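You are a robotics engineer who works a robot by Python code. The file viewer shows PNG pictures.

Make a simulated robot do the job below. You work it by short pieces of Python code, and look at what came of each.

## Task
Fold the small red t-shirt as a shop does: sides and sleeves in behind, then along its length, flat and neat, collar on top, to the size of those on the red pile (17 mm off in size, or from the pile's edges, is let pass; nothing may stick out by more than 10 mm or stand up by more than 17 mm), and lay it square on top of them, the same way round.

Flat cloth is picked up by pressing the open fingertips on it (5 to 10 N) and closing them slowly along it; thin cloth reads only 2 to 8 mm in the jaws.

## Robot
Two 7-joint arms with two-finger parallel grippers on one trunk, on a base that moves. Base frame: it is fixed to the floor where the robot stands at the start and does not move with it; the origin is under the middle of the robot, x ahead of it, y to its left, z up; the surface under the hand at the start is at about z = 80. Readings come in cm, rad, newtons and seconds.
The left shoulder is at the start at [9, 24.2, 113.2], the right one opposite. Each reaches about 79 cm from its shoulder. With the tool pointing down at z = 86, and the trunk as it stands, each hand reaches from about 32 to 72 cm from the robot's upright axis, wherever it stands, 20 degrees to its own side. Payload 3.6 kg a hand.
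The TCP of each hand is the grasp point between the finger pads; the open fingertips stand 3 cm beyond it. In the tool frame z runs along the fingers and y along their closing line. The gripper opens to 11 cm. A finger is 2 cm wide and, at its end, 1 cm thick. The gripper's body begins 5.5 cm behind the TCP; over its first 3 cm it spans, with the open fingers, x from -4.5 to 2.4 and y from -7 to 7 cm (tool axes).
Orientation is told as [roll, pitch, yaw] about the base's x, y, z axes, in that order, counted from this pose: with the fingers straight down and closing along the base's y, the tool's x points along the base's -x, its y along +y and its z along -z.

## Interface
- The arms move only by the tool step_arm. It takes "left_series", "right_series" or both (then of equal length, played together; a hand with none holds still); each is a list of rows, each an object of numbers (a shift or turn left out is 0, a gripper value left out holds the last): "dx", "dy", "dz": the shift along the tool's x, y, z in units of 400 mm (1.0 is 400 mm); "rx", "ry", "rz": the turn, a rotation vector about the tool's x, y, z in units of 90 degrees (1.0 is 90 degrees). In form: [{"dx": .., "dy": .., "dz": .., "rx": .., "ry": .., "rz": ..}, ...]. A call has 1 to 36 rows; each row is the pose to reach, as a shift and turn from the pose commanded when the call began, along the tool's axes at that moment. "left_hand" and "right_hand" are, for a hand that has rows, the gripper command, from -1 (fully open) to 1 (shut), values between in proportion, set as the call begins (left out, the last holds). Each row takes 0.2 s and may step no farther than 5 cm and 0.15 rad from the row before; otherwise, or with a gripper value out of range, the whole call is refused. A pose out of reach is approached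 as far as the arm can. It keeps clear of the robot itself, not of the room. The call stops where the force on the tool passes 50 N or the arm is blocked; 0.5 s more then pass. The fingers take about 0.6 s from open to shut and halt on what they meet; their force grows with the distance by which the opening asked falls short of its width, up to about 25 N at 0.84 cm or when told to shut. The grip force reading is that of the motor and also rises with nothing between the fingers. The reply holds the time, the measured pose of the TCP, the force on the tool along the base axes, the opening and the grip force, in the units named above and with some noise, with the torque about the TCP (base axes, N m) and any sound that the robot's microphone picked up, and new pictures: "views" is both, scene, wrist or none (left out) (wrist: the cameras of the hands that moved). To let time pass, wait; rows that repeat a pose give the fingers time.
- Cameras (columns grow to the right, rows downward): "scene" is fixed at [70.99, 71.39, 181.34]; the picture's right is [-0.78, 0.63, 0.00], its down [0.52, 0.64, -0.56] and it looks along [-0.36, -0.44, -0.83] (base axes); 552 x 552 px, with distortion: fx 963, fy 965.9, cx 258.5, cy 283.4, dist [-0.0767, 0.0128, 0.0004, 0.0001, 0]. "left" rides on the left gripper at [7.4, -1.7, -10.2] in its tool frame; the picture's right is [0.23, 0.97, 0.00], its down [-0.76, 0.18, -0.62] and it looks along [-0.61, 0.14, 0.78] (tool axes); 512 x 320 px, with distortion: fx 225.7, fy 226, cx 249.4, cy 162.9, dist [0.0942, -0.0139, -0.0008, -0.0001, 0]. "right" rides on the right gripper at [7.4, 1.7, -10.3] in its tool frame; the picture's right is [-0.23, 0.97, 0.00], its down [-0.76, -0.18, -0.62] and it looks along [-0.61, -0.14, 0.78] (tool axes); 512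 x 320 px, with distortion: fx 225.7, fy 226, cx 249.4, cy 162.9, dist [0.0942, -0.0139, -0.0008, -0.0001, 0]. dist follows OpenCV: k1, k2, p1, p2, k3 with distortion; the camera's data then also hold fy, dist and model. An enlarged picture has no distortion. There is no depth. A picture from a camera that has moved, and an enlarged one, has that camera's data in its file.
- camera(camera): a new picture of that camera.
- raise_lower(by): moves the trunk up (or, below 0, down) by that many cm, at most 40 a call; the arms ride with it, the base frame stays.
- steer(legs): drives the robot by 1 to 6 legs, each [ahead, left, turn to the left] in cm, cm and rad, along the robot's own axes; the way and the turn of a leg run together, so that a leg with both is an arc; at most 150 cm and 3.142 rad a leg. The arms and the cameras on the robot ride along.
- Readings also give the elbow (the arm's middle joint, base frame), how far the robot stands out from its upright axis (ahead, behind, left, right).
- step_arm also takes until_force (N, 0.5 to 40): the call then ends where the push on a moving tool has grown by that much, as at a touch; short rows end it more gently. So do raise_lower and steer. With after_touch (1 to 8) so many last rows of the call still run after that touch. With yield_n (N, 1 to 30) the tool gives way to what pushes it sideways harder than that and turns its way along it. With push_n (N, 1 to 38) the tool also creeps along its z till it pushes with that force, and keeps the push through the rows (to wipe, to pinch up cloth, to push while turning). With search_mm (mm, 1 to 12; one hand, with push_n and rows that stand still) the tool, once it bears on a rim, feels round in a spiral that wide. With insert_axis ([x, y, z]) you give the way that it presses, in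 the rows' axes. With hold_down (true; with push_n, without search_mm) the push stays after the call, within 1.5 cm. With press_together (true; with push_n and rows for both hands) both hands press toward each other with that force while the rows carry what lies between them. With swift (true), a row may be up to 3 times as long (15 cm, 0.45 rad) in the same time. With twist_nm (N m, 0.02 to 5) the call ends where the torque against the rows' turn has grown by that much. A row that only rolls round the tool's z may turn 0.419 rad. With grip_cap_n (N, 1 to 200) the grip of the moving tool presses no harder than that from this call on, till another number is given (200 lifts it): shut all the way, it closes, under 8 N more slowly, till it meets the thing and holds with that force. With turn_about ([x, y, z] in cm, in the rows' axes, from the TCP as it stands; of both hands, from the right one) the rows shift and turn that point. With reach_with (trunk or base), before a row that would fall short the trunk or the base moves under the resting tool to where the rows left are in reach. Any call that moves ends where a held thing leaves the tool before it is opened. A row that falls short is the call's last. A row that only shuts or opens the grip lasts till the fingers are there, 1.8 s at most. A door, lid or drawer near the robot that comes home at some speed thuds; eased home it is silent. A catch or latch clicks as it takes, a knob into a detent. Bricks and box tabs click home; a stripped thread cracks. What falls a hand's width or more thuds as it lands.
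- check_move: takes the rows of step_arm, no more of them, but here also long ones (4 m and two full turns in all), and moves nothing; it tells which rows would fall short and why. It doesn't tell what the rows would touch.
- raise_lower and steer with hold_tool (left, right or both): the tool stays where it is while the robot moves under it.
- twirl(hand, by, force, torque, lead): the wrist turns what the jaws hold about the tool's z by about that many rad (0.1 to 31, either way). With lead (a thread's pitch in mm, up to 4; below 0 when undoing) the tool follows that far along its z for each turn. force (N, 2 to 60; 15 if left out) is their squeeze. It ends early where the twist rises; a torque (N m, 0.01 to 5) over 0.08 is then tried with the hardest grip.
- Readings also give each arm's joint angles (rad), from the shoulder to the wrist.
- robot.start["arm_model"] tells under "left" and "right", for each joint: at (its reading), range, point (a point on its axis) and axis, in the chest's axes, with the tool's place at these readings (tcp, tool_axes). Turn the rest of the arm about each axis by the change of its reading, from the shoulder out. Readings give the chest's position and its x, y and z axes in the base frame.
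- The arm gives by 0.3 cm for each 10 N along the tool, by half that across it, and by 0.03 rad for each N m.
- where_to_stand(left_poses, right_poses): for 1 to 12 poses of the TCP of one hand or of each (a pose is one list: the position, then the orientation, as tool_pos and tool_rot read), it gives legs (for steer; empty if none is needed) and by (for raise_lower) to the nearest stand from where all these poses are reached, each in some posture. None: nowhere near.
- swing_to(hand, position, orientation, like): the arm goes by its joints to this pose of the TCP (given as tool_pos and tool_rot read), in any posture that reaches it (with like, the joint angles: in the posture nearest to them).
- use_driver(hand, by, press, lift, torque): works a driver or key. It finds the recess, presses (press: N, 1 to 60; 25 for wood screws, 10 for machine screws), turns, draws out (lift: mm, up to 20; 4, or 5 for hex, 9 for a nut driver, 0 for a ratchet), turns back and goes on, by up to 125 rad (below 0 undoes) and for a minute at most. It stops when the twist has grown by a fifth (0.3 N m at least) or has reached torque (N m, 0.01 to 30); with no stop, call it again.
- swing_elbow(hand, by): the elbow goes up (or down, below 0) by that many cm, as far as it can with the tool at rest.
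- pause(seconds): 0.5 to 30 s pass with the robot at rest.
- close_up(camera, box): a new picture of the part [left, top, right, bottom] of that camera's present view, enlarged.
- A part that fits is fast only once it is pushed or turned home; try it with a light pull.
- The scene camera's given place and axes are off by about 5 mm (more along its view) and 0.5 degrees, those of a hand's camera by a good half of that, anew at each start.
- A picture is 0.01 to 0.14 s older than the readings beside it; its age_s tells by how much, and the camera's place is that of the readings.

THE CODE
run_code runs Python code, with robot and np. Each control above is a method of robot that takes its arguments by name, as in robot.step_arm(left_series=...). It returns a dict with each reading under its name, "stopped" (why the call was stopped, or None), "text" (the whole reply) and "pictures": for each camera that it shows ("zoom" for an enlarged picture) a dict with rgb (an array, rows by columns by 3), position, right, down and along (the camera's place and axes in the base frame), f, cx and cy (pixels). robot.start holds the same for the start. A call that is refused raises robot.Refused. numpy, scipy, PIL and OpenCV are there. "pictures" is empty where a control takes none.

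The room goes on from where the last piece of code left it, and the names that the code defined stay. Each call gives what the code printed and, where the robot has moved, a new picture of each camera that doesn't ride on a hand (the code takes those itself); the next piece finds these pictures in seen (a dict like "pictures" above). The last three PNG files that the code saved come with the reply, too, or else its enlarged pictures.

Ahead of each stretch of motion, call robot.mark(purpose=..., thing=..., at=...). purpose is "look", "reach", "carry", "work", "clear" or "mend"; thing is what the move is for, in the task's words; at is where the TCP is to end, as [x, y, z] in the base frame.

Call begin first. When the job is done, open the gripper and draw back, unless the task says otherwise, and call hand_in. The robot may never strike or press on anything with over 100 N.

Request:
begin()

```text
The code runs in /workdir/runs/start0.
time_s: 0.0
left_tool_pos: [33.46, 45.67, 103.08]
left_tool_rot: [-0.005, 0.002, -0.007]
left_wrist_force: [0.0, 0.0, 0.0]
left_torque: [0.0, 0.0, 0.0]
left_width: 10.99
left_gripper_force: 0.0
left_joint angles: [0.497, 2.227, -0.438, 2.149, 2.498, -1.417, 0.63]
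left_elbow: [6.21, 49.69, 131.32]
right_tool_pos: [35.15, 1.7, 101.07]
right_tool_rot: [-0.004, -0.004, -0.009]
right_wrist_force: [0.0, 0.0, 0.0]
right_torque: [0.0, 0.0, 0.0]
right_width: 10.99
right_gripper_force: 0.0
right_joint angles: [2.182, 0.171, -1.707, 2.002, 2.402, -1.62, 2.258]
right_elbow: [37.81, -26.6, 125.38]
trunk travel left (down, up): [-24.9, 51.4]
robot x, y, heading: [0.23, 0.3, 0.001]
stands out: [45.0, 28.0, 57.0, 33.0]
chest position: [7.14, 0.03, 113.59]
chest axes: [[0.9804, 0.0, -0.1972], [0.0, 1.0, -0.0002], [0.1972, 0.0002, 0.9804]]
at 0 s; pictures: scene
```

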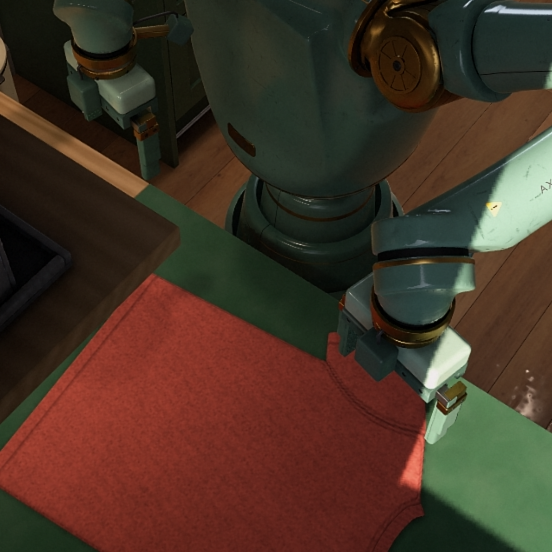

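```python
from PIL import Image
print(robot.start.keys())
print(robot.start['text'])
P={}
for c in ['scene','left','right']:
    r=robot.camera(camera=c)
    p=r['pictures'][c]
    P[c]=p
    print(c,{k:v for k,v in p.items() if k!='rgb'})
    Image.fromarray(p['rgb']).resize((p['rgb'].shape[1]*2,p['rgb'].shape[0]*2),Image.LANCZOS).save(f'{c}0.png')
print(robot.start['arm_model'])
```

```text
dict_keys(['stopped', 'text', 'time_s', 'left_tool_pos', 'left_tool_rot', 'left_wrist_force', 'left_torque', 'left_width', 'left_gripper_force', 'left_joint angles', 'left_elbow', 'right_tool_pos', 'right_tool_rot', 'right_wrist_force', 'right_torque', 'right_width', 'right_gripper_force', 'right_joint angles', 'right_elbow', 'trunk travel left (down, up)', 'robot x, y, heading', 'stands out', 'chest position', 'chest axes', 'pictures', 'arm_model'])
time_s: 0.0
left_tool_pos: [33.46, 45.67, 103.08]
left_tool_rot: [-0.005, 0.002, -0.007]
left_wrist_force: [0.0, 0.0, 0.0]
left_torque: [0.0, 0.0, 0.0]
left_width: 10.99
left_gripper_force: 0.0
left_joint angles: [0.497, 2.227, -0.438, 2.149, 2.498, -1.417, 0.63]
left_elbow: [6.21, 49.69, 131.32]
right_tool_pos: [35.15, 1.7, 101.07]
right_tool_rot: [-0.004, -0.004, -0.009]
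right_wrist_force: [0.0, 0.0, 0.0]
right_torque: [0.0, 0.0, 0.0]
right_width: 10.99
right_gripper_force: 0.0
right_joint angles: [2.182, 0.171, -1.707, 2.002, 2.402, -1.62, 2.258]
right_elbow: [37.81, -26.6, 125.38]
trunk travel left (down, up): [-24.9, 51.4]
robot x, y, heading: [0.23, 0.3, 0.001]
stands out: [45.0, 28.0, 57.0, 33.0]
chest position: [7.14, 0.03, 113.59]
chest axes: [[0.9804, 0.0, -0.1972], [0.0, 1.0, -0.0002], [0.1972, 0.0002, 0.9804]]
scene {'position': array([ 70.99,  71.39, 181.34]), 'right': array([-0.7752,  0.6317,  0.    ]), 'down': array([ 0.5215,  0.64  , -0.5643]), 'along': array([-0.3565, -0.4374, -0.8256]), 'f': 963.0, 'cx': 258.5, 'cy': 283.4, 'fy': 965.9, 'dist': array([-0.0767,  0.0128,  0.0004,  0.0001,  0.    ]), 'model': 'radial', 'age_s': 0.091}
left {'position': array([ 26.05,  44.08, 113.34]), 'right': array([-0.219 ,  0.9757, -0.0043]), 'down': array([0.7638, 0.1741, 0.6215]), 'along': array([ 0.6073,  0.1329, -0.7833]), 'f': 225.7, 'cx': 249.4, 'cy': 162.9, 'fy': 226.0, 'dist': array([ 0.0942, -0.0139, -0.0008, -0.0001,  0.    ]), 'model': 'radial', 'age_s': 0.093}
right {'position': array([ 27.81,   3.52, 111.29]), 'right': array([ 2.365e-01,  9.717e-01, -8.000e-04]), 'down': array([ 0.7577, -0.1839,  0.6262]), 'along': array([ 0.6083, -0.1487, -0.7796]), 'f': 225.7, 'cx': 249.4, 'cy': 162.9, 'fy': 226.0, 'dist': array([ 0.0942, -0.0139, -0.0008, -0.0001,  0.    ]), 'model': 'radial', 'age_s': 0.112}
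{'left': {'at': [0.49794, 2.22669, -0.43825, 2.14937, 2.49669, -1.41773, 0.63024], 'range': [[-1.15192, 2.96706], [-0.40143, 2.56563], [-2.56563, 2.56563], [0.03491, 2.51327], [-2.86234, 2.86234], [-2.86234, 2.86234], [-3.00197, 3.00197]], 'point': [[1.94, 17.34, 0.02], [1.94, 24.15, 0.02], [-0.79, 31.56, 5.04], [-4.37, 49.62, 17.14], [5.29, 49.98, 17.03], [24.09, 45.74, 13.55], [25.17, 45.71, 8.16]], 'axis': [[0.0, -1.0, -0.0002], [0.8783, -0.0001, 0.4781], [0.2916, -0.7923, -0.5359], [-0.0298, 0.5524, -0.833], [-0.9599, 0.2165, 0.1779], [-0.6046, -0.693, 0.3928], [-0.1967, 0.0056, 0.9804]], 'slides': [False, False, False, False, False, False, False], 'tcp': [27.83, 45.63, -5.08], 'tool_axes': [[-0.9804, 0.0073, -0.1968], [0.0083, 1.0, -0.004], [0.1967, -0.0056, -0.9804]]}, 'right': {'at': [2.18114, 0.17017, -1.70676, 2.00242, 2.40087, -1.61949, 2.25828], 'range': [[-1.15192, 2.96706], [-0.40143, 2.56563], [-2.56563, 2.56563], [0.03491, 2.51327], [-2.86234, 2.86234], [-2.86234, 2.86234], [-3.00197, 3.00197]], 'point': [[1.94, -17.39, 0.01], [1.94, -24.19, 0.01], [9.5, -25.78, 5.3], [27.76, -26.63, 17.6], [28.85, -17.06, 16.78], [26.06, 1.69, 11.89], [27.17, 1.68, 6.5]], 'axis': [[0.0, -1.0, -0.0002], [0.5735, 0.0002, -0.8192], [0.8074, -0.1695, 0.5651], [-0.5494, 0.1335, 0.8249], [-0.1423, 0.9578, -0.2498], [0.761, 0.5426, -0.3556], [0.2012, -0.0024, -0.9795]], 'slides': [False, False, False, False, False, False, False], 'tcp': [29.89, 1.65, -6.72], 'tool_axes': [[-0.9795, 0.0085, -0.2012], [0.0088, 1.0, -0.0007], [0.2012, -0.0024, -0.9795]]}}
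at 0 s; pictures: scene0.png, left0.png, right0.png
```

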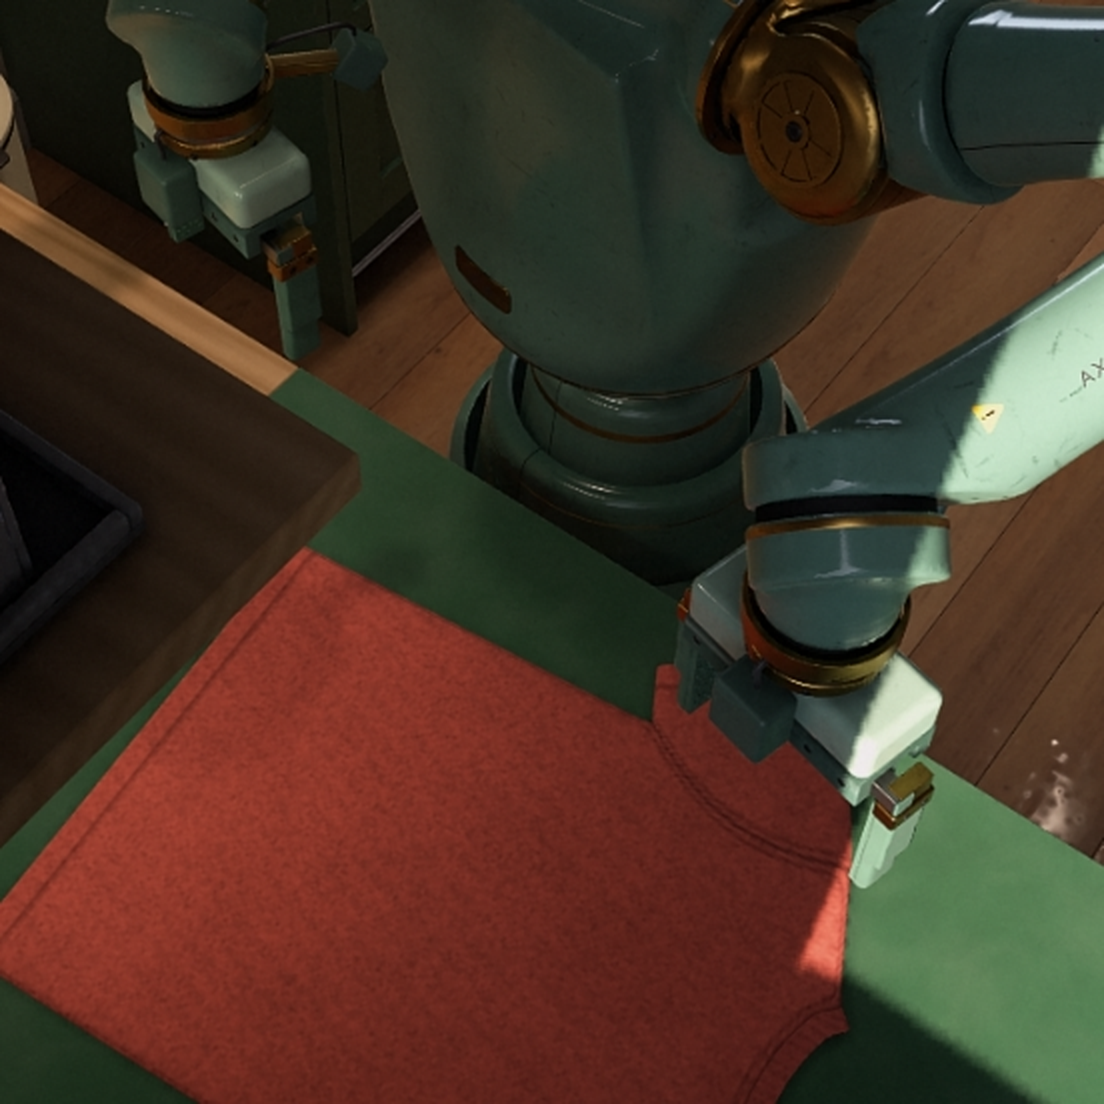

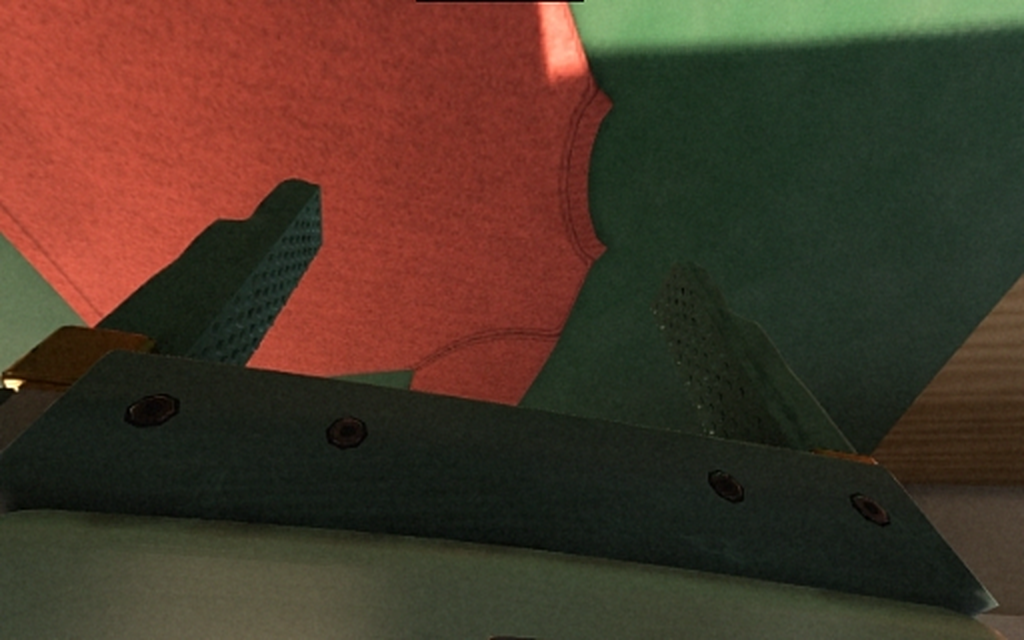

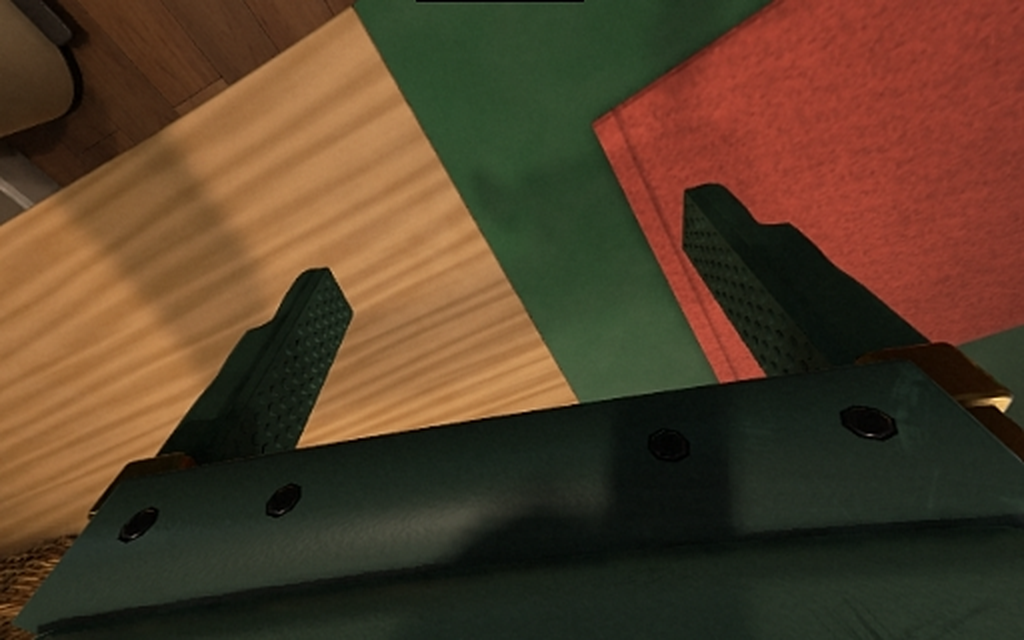

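```python
import cv2
from PIL import Image, ImageDraw
def proj(p,X):
    X=np.asarray(X,float); d=X-p['position']
    z=d@p['along']; x=(d@p['right'])/z; y=(d@p['down'])/z
    if p.get('dist') is not None:
        k1,k2,p1,p2,k3=p['dist']; r2=x*x+y*y
        s=1+k1*r2+k2*r2**2+k3*r2**3
        xd=x*s+2*p1*x*y+p2*(r2+2*x*x); yd=y*s+p1*(r2+2*y*y)+2*p2*x*y
        bad=(z<=0)|(r2>3.2)
        x,y=np.where(bad,-99,xd),np.where(bad,-99,yd)
    return np.stack([p['f']*x+p['cx'],p.get('fy',p['f'])*y+p['cy']],-1)
def ray(p,u,v):
    K=np.array([[p['f'],0,p['cx']],[0,p.get('fy',p['f']),p['cy']],[0,0,1]])
    D=np.array(p['dist'],float) if p.get('dist') is not None else np.zeros(5)
    x,y=cv2.undistortPointsIter(np.array([[[u,v]]],float),K,D,None,None,(3,100,1e-9))[0,0]
    d=p['along']+x*p['right']+y*p['down']
    return d/np.linalg.norm(d)
def bp(p,u,v,z=80):
    d=ray(p,u,v); t=(z-p['position'][2])/d[2]
    return p['position']+t*d
def tri(obs):
    A=np.zeros((3,3));b=np.zeros(3)
    for p,u,v in obs:
        d=ray(p,u,v);M=np.eye(3)-np.outer(d,d);A+=M;b+=M@p['position']
    X=np.linalg.solve(A,b)
    return X,[np.round(proj(p,X)-[u,v],1) for p,u,v in obs]
def ortho(p,z=80,xr=(15,85),yr=(-25,75),s=10,grid=5,name=None):
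    # top view: up = +x, left = +y
    H=int((xr[1]-xr[0])*s);W=int((yr[1]-yr[0])*s)
    xs=xr[1]-(np.arange(H)+.5)/s; ys=yr[1]-(np.arange(W)+.5)/s
    X=np.stack([np.repeat(xs[:,None],W,1),np.repeat(ys[None],H,0),np.full((H,W),z)],-1)
    uv=proj(p,X).astype(np.float32)
    im=cv2.remap(p['rgb'],uv[...,0],uv[...,1],cv2.INTER_CUBIC)
    if name:
        I=Image.fromarray(im).convert('RGBA');O=Image.new('RGBA',I.size,(0,0,0,0));D=ImageDraw.Draw(O)
        if grid:
            for x in np.arange(np.ceil(xr[0]/grid)*grid,xr[1],grid):
                D.line([(0,(xr[1]-x)*s),(W,(xr[1]-x)*s)],fill=(255,255,255,60));D.text((2,(xr[1]-x)*s),f'{x:g}',fill=(255,255,0,255))
            for y in np.arange(np.ceil(yr[0]/grid)*grid,yr[1],grid):
                D.line([((yr[1]-y)*s,0),((yr[1]-y)*s,H)],fill=(255,255,255,60));D.text(((yr[1]-y)*s+2,2),f'{y:g}',fill=(255,255,0,255))
        Image.alpha_composite(I,O).convert('RGB').save(name)
    return im
for c in P: ortho(P[c],name=f'o_{c}.png')
print(tri([(P['scene'],307/2,547/2),(P['right'],593/2,125/2)]))
print(tri([(P['scene'],847/2,1028/2),(P['left'],612/2,104/2)]))
```

```text
(array([37.10799008,  7.68262294, 80.11389341]), [array([-3.9, -0.4]), array([ 2.2, -4. ])])
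(array([32.119327  , 52.99098319, 79.295678  ]), [array([1.8, 0.3]), array([-1.4,  0.8])])
at 0 s; pictures: o_scene.png, o_left.png, o_right.png
```

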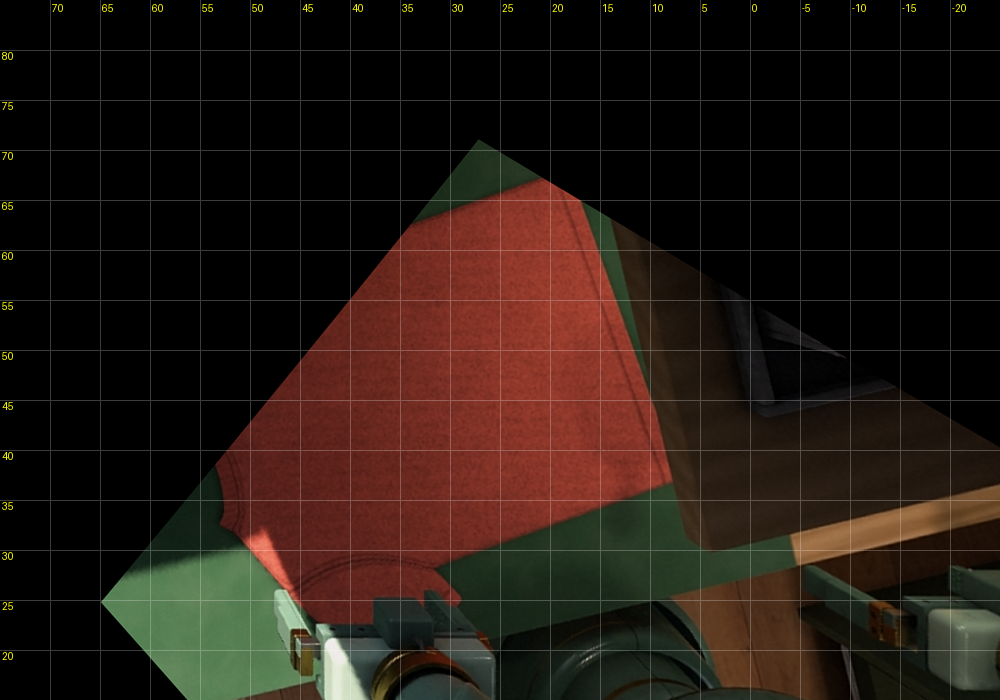

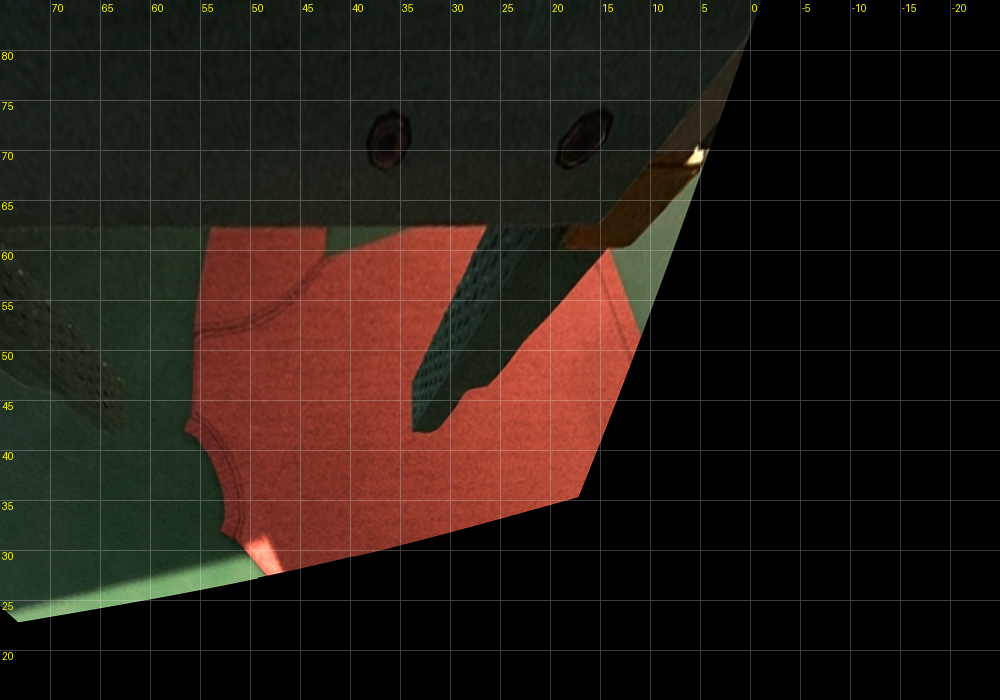

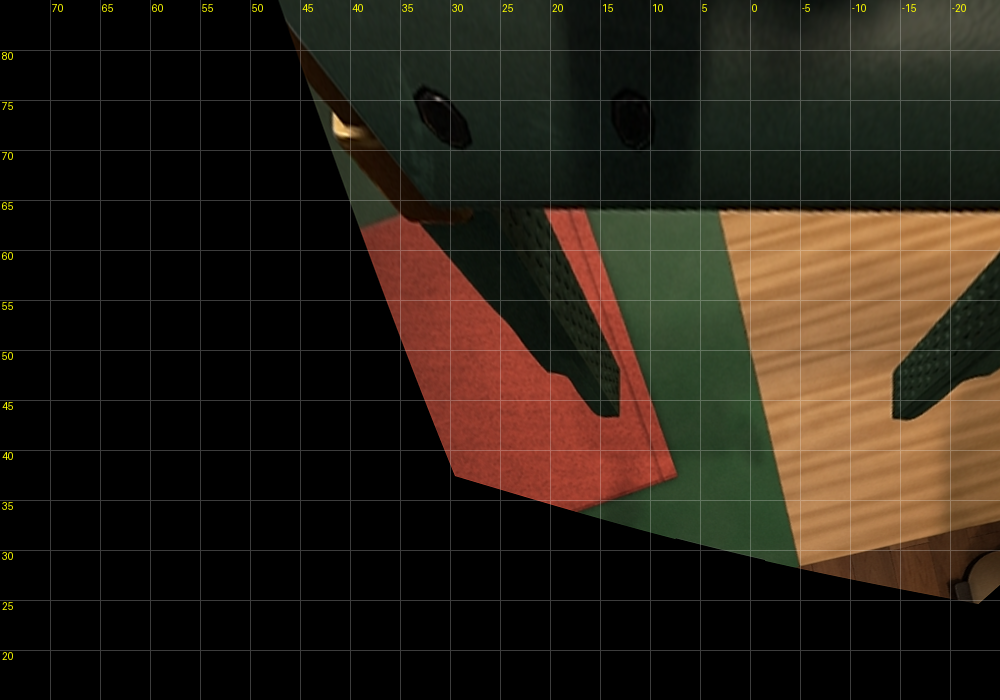

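```python
ortho(P['left'],xr=(10,110),yr=(20,180),s=6,grid=10,name='o_left.png')
ortho(P['right'],xr=(10,110),yr=(-130,40),s=6,grid=10,name='o_right.png')
r=robot.close_up(camera='scene',box=[0,0,276,440])
z=r['pictures']['zoom']['rgb']
Image.fromarray((255*(z/255.)**0.55).astype(np.uint8)).save('z.png')
```

```text
at 0 s; pictures: o_left.png, o_right.png, z.png
```

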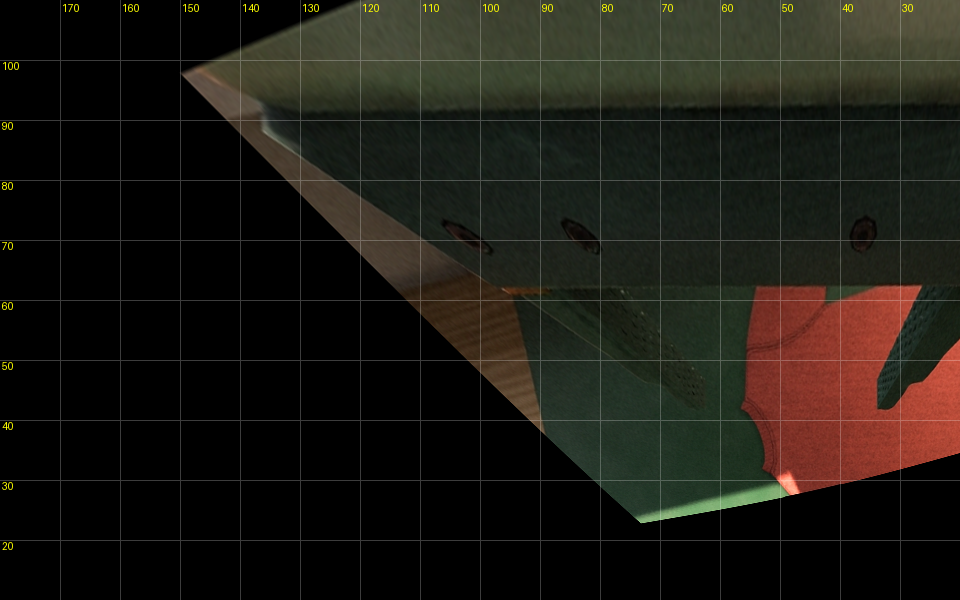

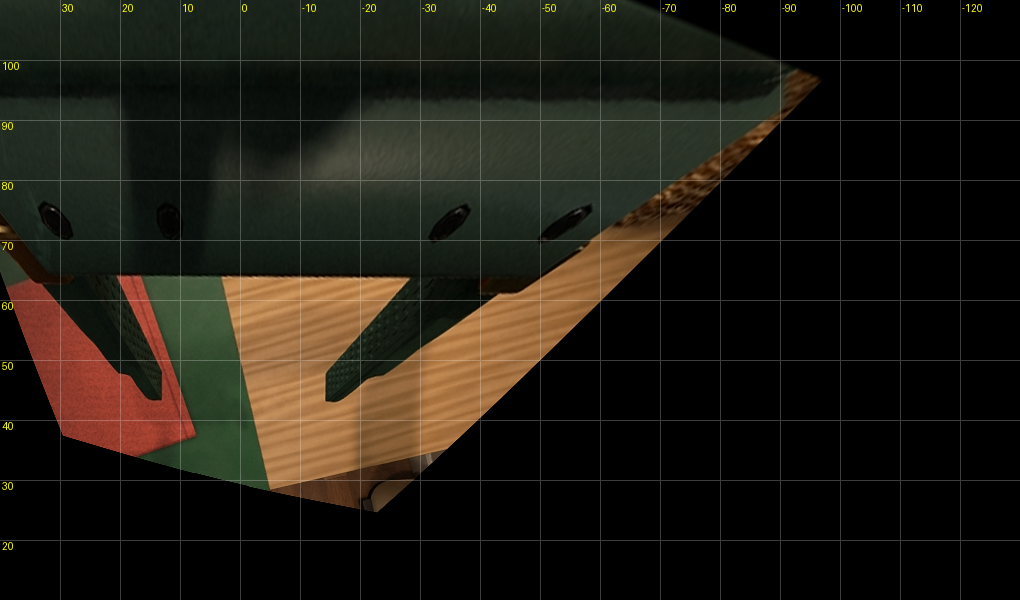

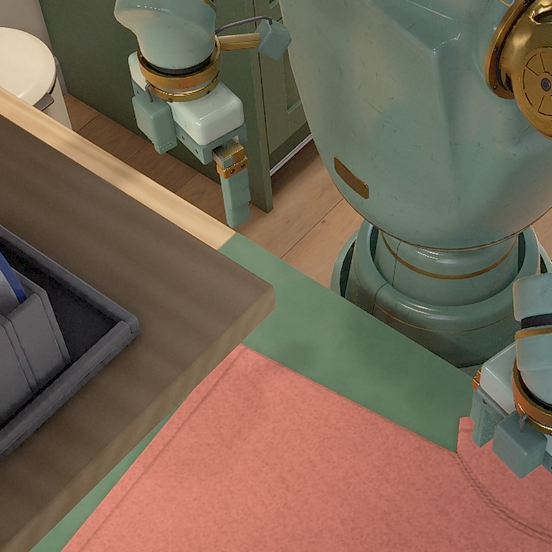

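```python
from scipy.spatial.transform import Rotation as Ro, Slerp
R0=np.diag([-1.,1,-1])
def Rm(e): return Ro.from_euler('xyz',e).as_matrix()@R0
def eul(R): return Ro.from_matrix(R@R0.T).as_euler('xyz')
S={'r':robot.start}
CMD={}
def sync(r,hands=('left','right')):
    for h in hands:
        if h+'_tool_pos' in r: CMD[h]=(np.array(r[h+'_tool_pos'],float),Rm(r[h+'_tool_rot']))
sync(robot.start)
def torows(h,poses):
    p0,Rr=CMD[h];out=[]
    for p,R in poses:
        d=Rr.T@(np.asarray(p)-p0)/40; w=Ro.from_matrix(Rr.T@R).as_rotvec()/(np.pi/2)
        out.append(dict(dx=float(d[0]),dy=float(d[1]),dz=float(d[2]),rx=float(w[0]),ry=float(w[1]),rz=float(w[2])))
    return out
def line(a,b,n,ease=True):
    sl=Slerp([0,1],Ro.from_matrix([a[1],b[1]]));out=[]
    for i in range(1,n+1):
        t=i/n
        if ease: t=0.5*t+0.5*(0.5-0.5*np.cos(np.pi*t))
        out.append((np.asarray(a[0])*(1-t)+np.asarray(b[0])*t,sl(t).as_matrix()))
    return out
def show(r):
    for k in ['stopped','time_s','left_tool_pos','left_tool_rot','left_wrist_force','left_width','left_elbow','right_tool_pos','right_tool_rot','right_wrist_force','right_width','right_elbow']:
        if k in r: print(k,r[k],end='; ')
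    print()
def play(L=None,R=None,verbose=True,**kw):
    a={}
    if L is not None:a['left_series']=torows('left',L)
    if R is not None:a['right_series']=torows('right',R)
    r=robot.step_arm(**a,**kw);S['r']=r
    for h,q in (('left',L),('right',R)):
        if q is None: continue
        e=np.linalg.norm(np.array(r[h+'_tool_pos'])-q[-1][0])
        if r['stopped'] or e>0.6 or 'push_n' in kw or 'until_force' in kw: sync(r,[h])
        else: CMD[h]=(np.array(q[-1][0],float),q[-1][1])
    if verbose: print(r['text'])
    return r
def check(L=None,R=None):
    a={}
    if L is not None:a['left_series']=torows('left',L)
    if R is not None:a['right_series']=torows('right',R)
    r=robot.check_move(**a);print(r['text']);return r
def save(p,name,k=2,g=0.8):
    im=(255*(p['rgb']/255.)**g).astype(np.uint8)
    Image.fromarray(im).resize((int(im.shape[1]*k),int(im.shape[0]*k)),Image.LANCZOS).save(name)
L=line(CMD['left'],([37,48,107],Rm([0,-0.62,0.3])),7)
R=line(CMD['right'],([42,-7,105],Rm([0,-0.62,0.0])),7)
check(L,R)
```

```text
every row is in reach
at 0 s; pictures: scene
```

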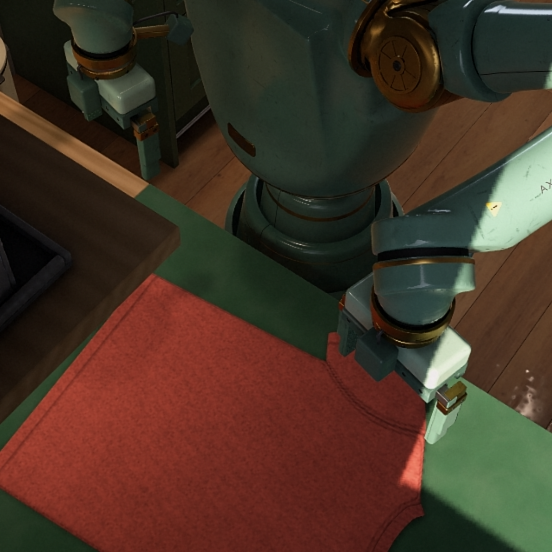

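```python
robot.mark(purpose='look',thing='red pile',at=[42,-7,105])
r=play(L,R,views='both')
P1=r['pictures']
save(P1['left'],'l.png');save(P1['right'],'r.png')
```

```text
time_s: 1.9
left_tool_pos: [37.0, 47.96, 107.03]
left_tool_rot: [0.001, -0.621, 0.297]
left_wrist_force: [0.0, 1.6, -0.4]
left_torque: [-0.17, -0.04, -0.12]
left_width: 10.99
left_gripper_force: 0.1
left_joint angles: [0.846, 2.323, -0.695, 2.356, 1.845, -0.86, 0.998]
left_elbow: [-1.2, 48.21, 130.41]
right_tool_pos: [41.96, -7.02, 105.06]
right_tool_rot: [0.005, -0.623, -0.004]
right_wrist_force: [-1.7, 0.1, 1.0]
right_torque: [-0.02, -0.11, -0.01]
right_width: 10.99
right_gripper_force: 0.0
right_joint angles: [2.351, 0.431, -1.801, 2.349, 1.885, -1.702, 2.457]
right_elbow: [34.12, -34.62, 128.8]
left joints allow a turn about the tool's z of: [4.189, -2.094]
right joints allow a turn about the tool's z of: [0.524, -5.934]
trunk travel left (down, up): [-24.9, 51.4]
robot x, y, heading: [0.23, 0.3, 0.001]
stands out: [44.0, 28.0, 55.0, 41.0]
chest position: [7.13, 0.0, 113.53]
chest axes: [[0.9803, 0.0, -0.1976], [0.0, 1.0, -0.0001], [0.1976, 0.0001, 0.9803]]
at 2 s; pictures: scene, l.png, r.png
```

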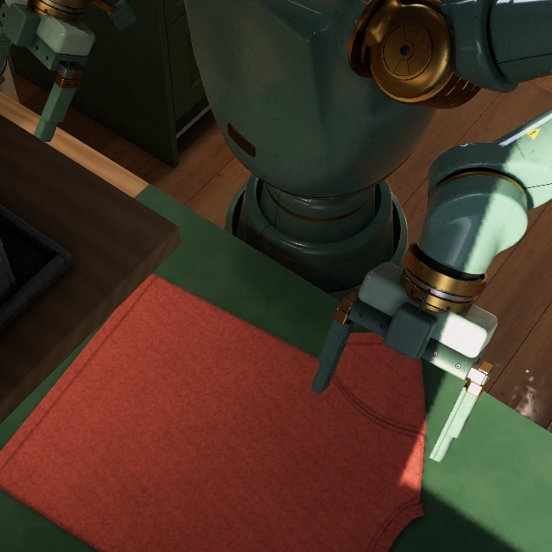

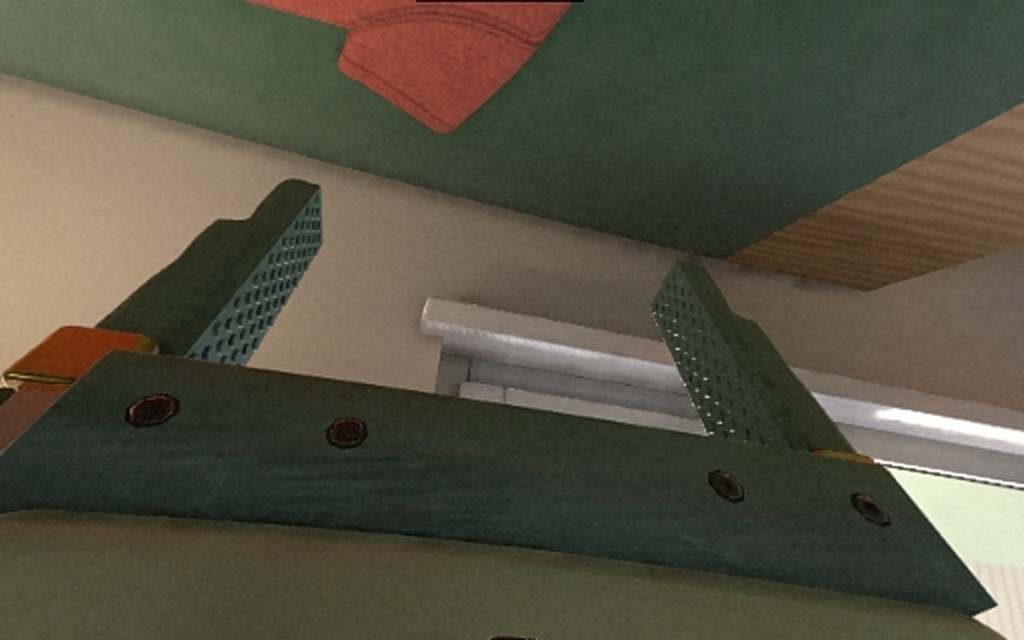

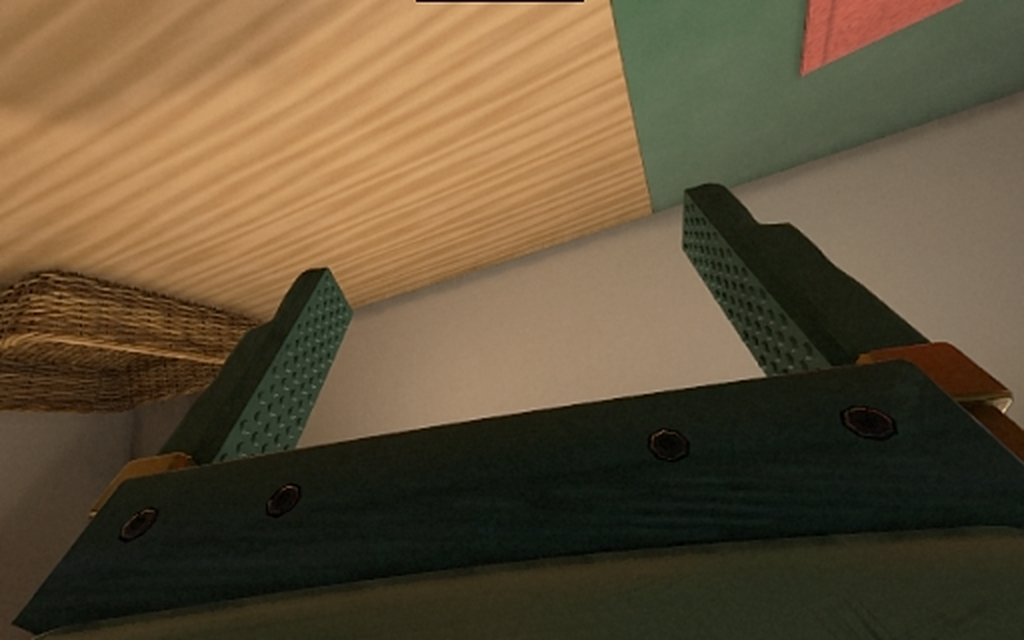

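```python
ortho(P1['left'],xr=(10,110),yr=(0,160),s=6,grid=10,name='o_left.png')
ortho(P1['right'],xr=(10,130),yr=(-130,50),s=6,grid=10,name='o_right.png')
ortho(P1['scene'],xr=(10,75),yr=(-10,70),s=12,grid=5,name='o_scene.png')
```

```text
at 2 s; pictures: o_left.png, o_right.png, o_scene.png
```

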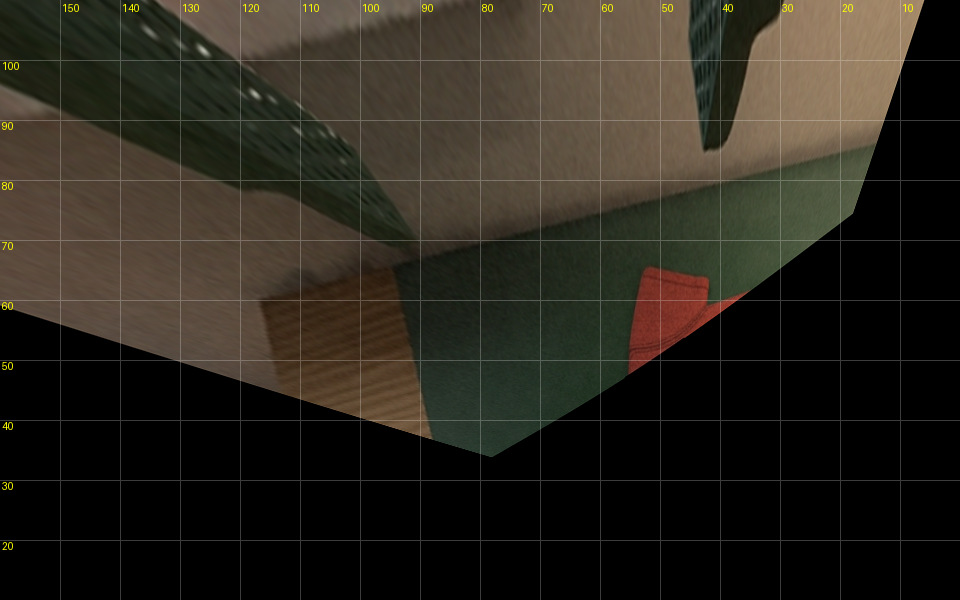

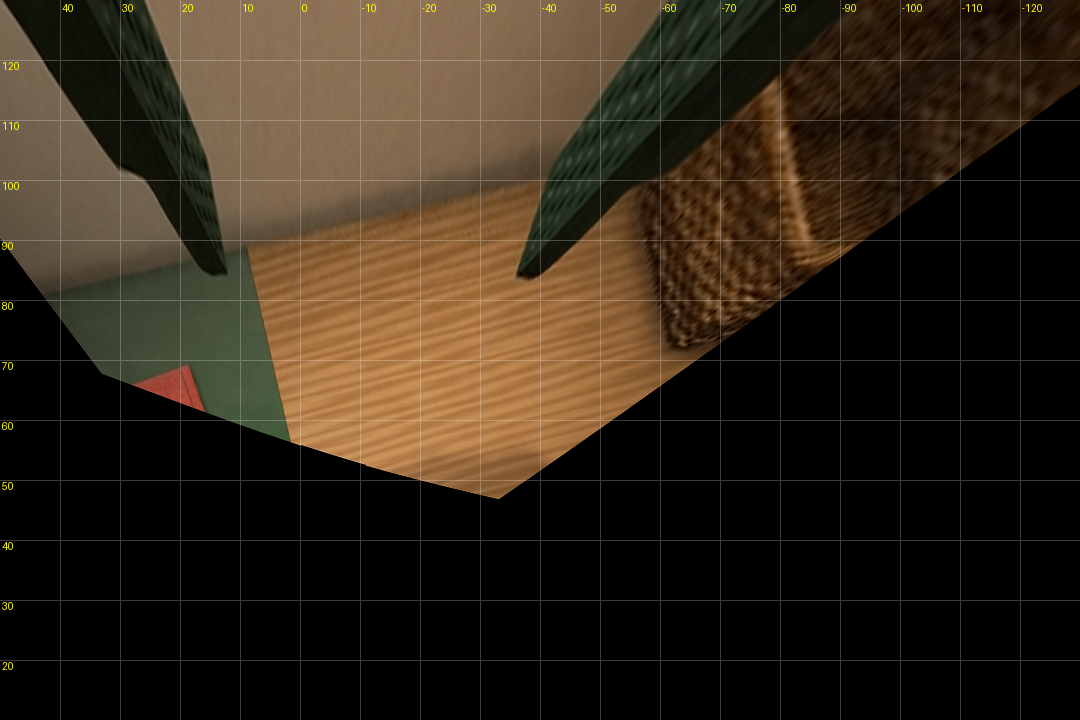

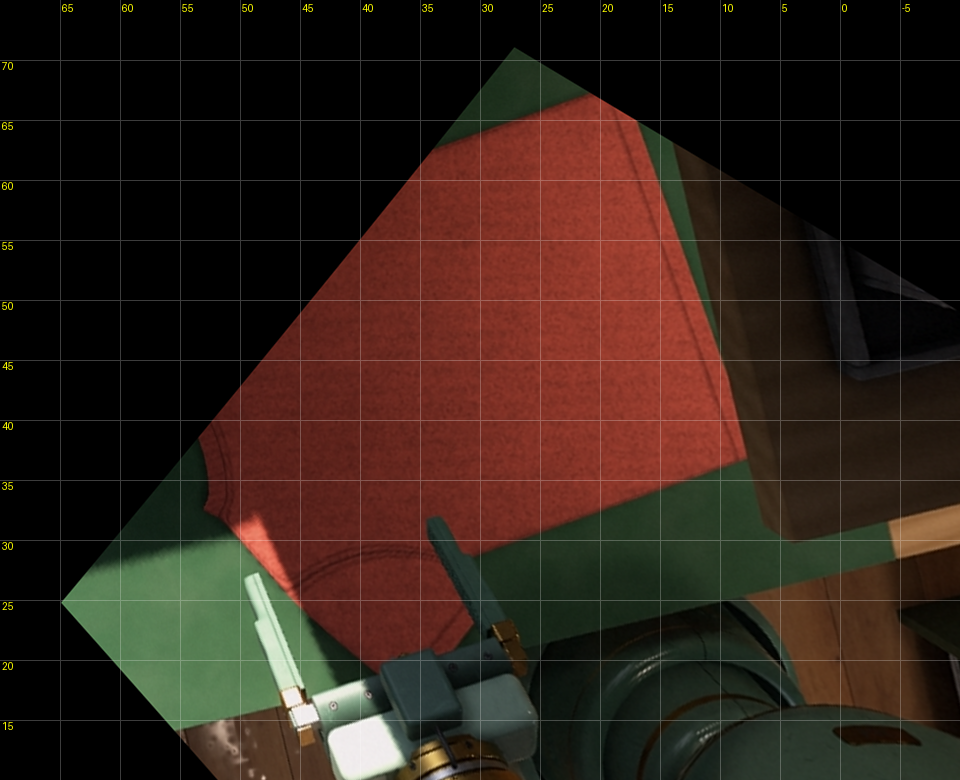

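```python
q=dict(P1['scene']);q['rgb']=(255*(q['rgb']/255.)**0.5).astype(np.uint8)
ortho(q,z=0,xr=(-100,70),yr=(-130,70),s=5,grid=10,name='o_scene.png')
r=robot.close_up(camera='scene',box=[0,0,220,220])
save(r['pictures']['zoom'],'z.png',k=1.6,g=0.5)
r=robot.close_up(camera='scene',box=[0,180,200,380])
save(r['pictures']['zoom'],'z2.png',k=1.4,g=0.5)
```

```text
at 2 s; pictures: o_scene.png, z.png, z2.png
```

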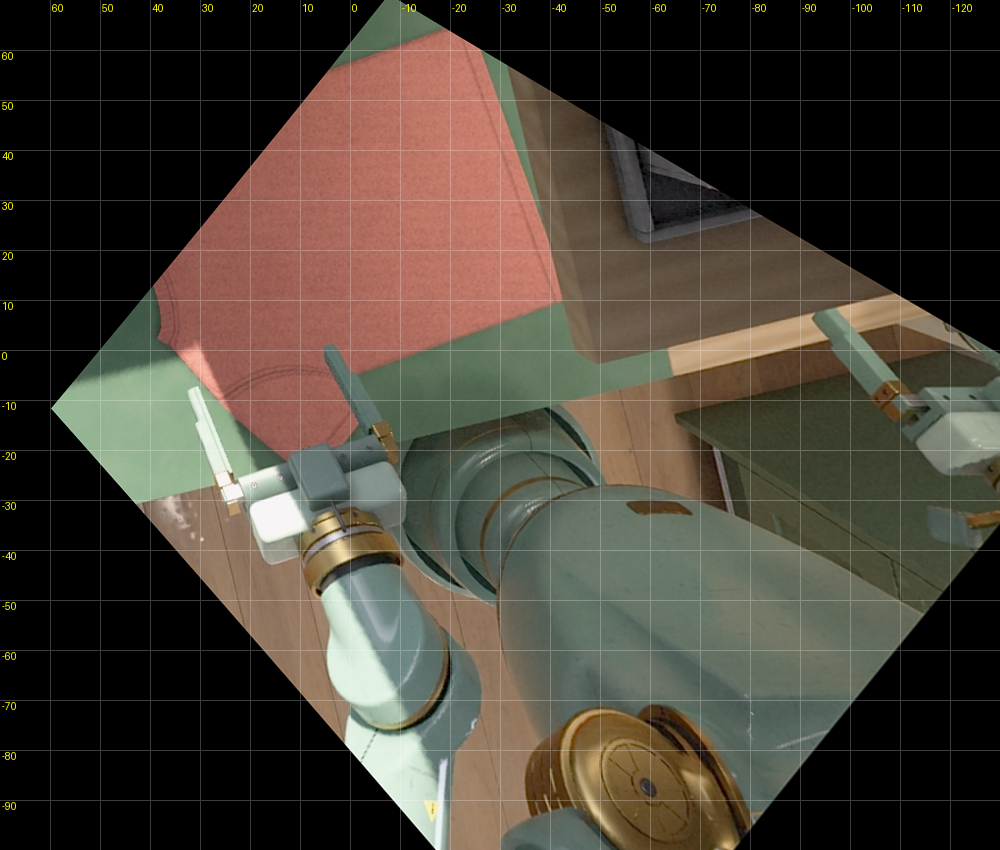

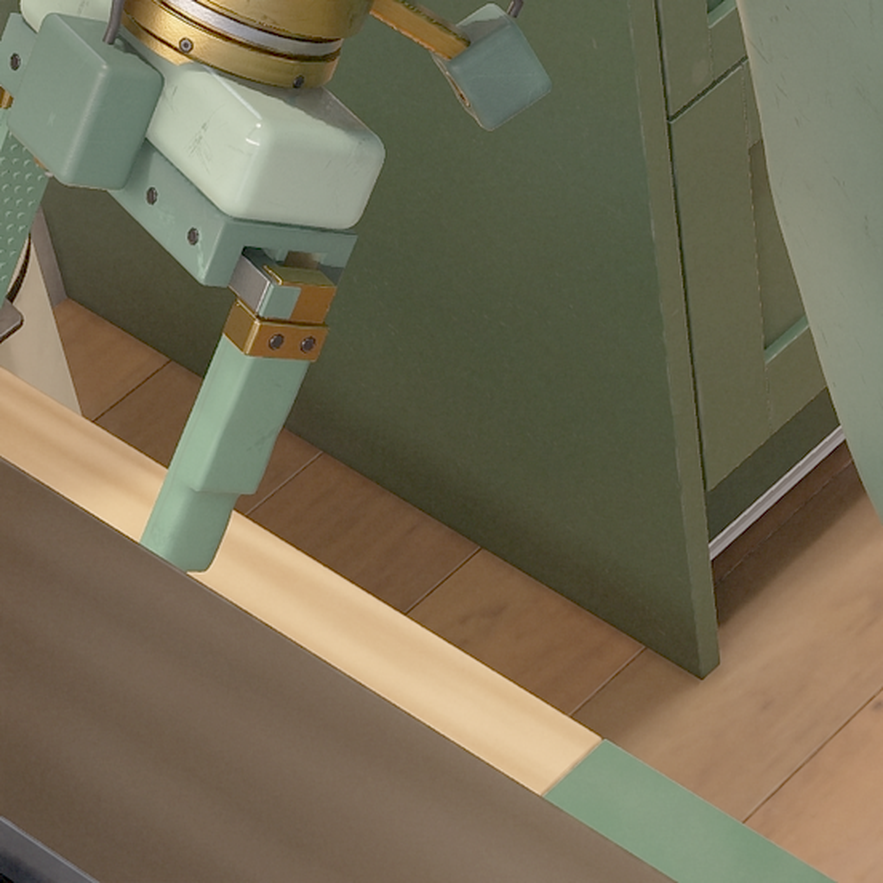

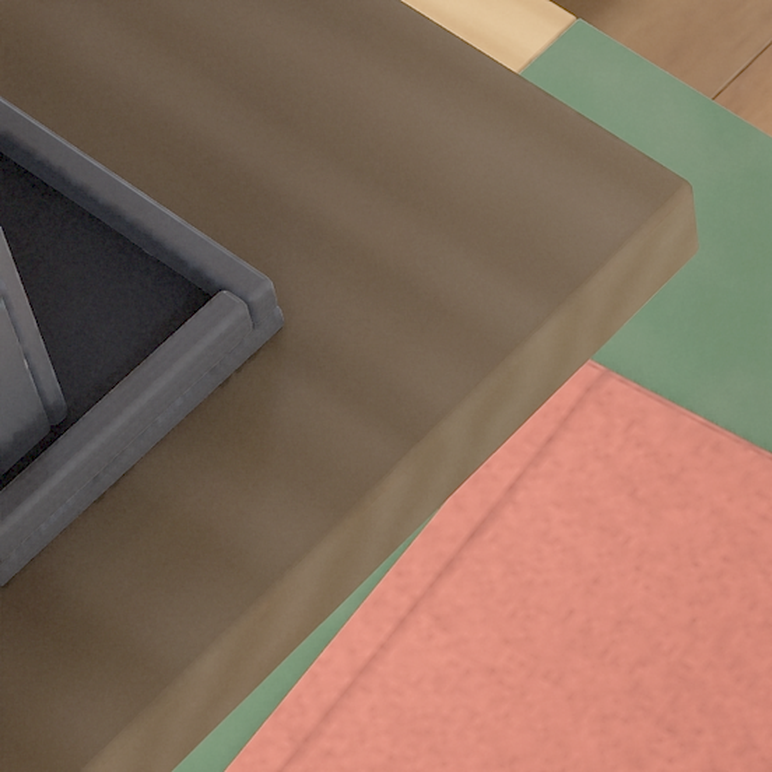

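```python
L=line(CMD['left'],([30,55,107],Rm([0,-0.55,1.35])),9)
R=line(CMD['right'],([47,-9,108],Rm([0,-1.35,0.1])),9)
c=check(L,R)
if 'every row' in c['text']:
    robot.mark(purpose='look',thing='red pile',at=[47,-9,108])
    r=play(L,R,views='both')
    P2=r['pictures']
    for h in ['left','right']:
        q=dict(P2[h]);q['rgb']=q['rgb'][::-1,::-1];save(q,h+'.png')
```

```text
right hand would fall short: row 7, 8, 9 (row 7: joint 4 at its end (1 is at the shoulder); short by 0.6 cm and 0.087 rad; the last pose is in reach with the trunk moved by 5.0 cm; with reach_with the robot looks for a place from which the rows are in reach)
at 2 s; pictures: scene
```

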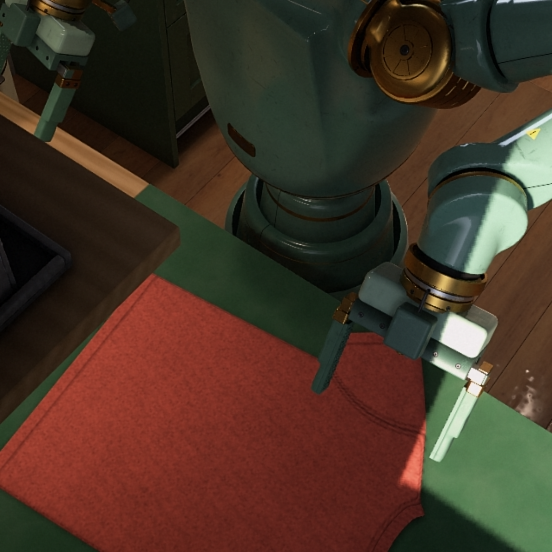

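```python
R=line(CMD['right'],([53,-7,106],Rm([0,-1.35,0.1])),9)
c=check(L,R)
if 'every row' in c['text']:
    robot.mark(purpose='look',thing='red pile',at=[53,-7,106])
    r=play(L,R,views='both')
    P2=r['pictures']
    for h in ['left','right']:
        q=dict(P2[h]);q['rgb']=q['rgb'][::-1,::-1];save(q,h+'.png')
```

```text
every row is in reach
time_s: 4.3
left_tool_pos: [29.99, 54.97, 107.01]
left_tool_rot: [0.0, -0.553, 1.351]
left_wrist_force: [-0.1, 1.1, -0.4]
left_torque: [-0.09, -0.03, -0.02]
left_width: 10.99
left_gripper_force: 0.1
left_joint angles: [0.747, 2.351, -0.634, 2.3, 1.957, -1.471, 2.159]
left_elbow: [0.3, 47.59, 132.08]
right_tool_pos: [52.93, -6.96, 105.97]
right_tool_rot: [-0.009, -1.353, 0.107]
right_wrist_force: [-4.3, 0.0, 2.4]
right_torque: [-0.05, 0.2, -0.06]
right_width: 10.99
right_gripper_force: 0.2
right_joint angles: [2.119, 0.44, -2.026, 2.304, 0.915, -1.925, 2.635]
right_elbow: [37.12, -35.1, 122.02]
left joints allow a turn about the tool's z of: [5.76, -0.873]
right joints allow a turn about the tool's z of: [2.269, -6.109]
trunk travel left (down, up): [-24.9, 51.4]
robot x, y, heading: [0.23, 0.3, 0.001]
stands out: [56.0, 28.0, 59.0, 42.0]
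chest position: [7.15, 0.01, 113.51]
chest axes: [[0.9802, -0.0001, -0.198], [0.0, 1.0, -0.0003], [0.198, 0.0003, 0.9802]]
at 4 s; pictures: scene, left.png, right.png
```

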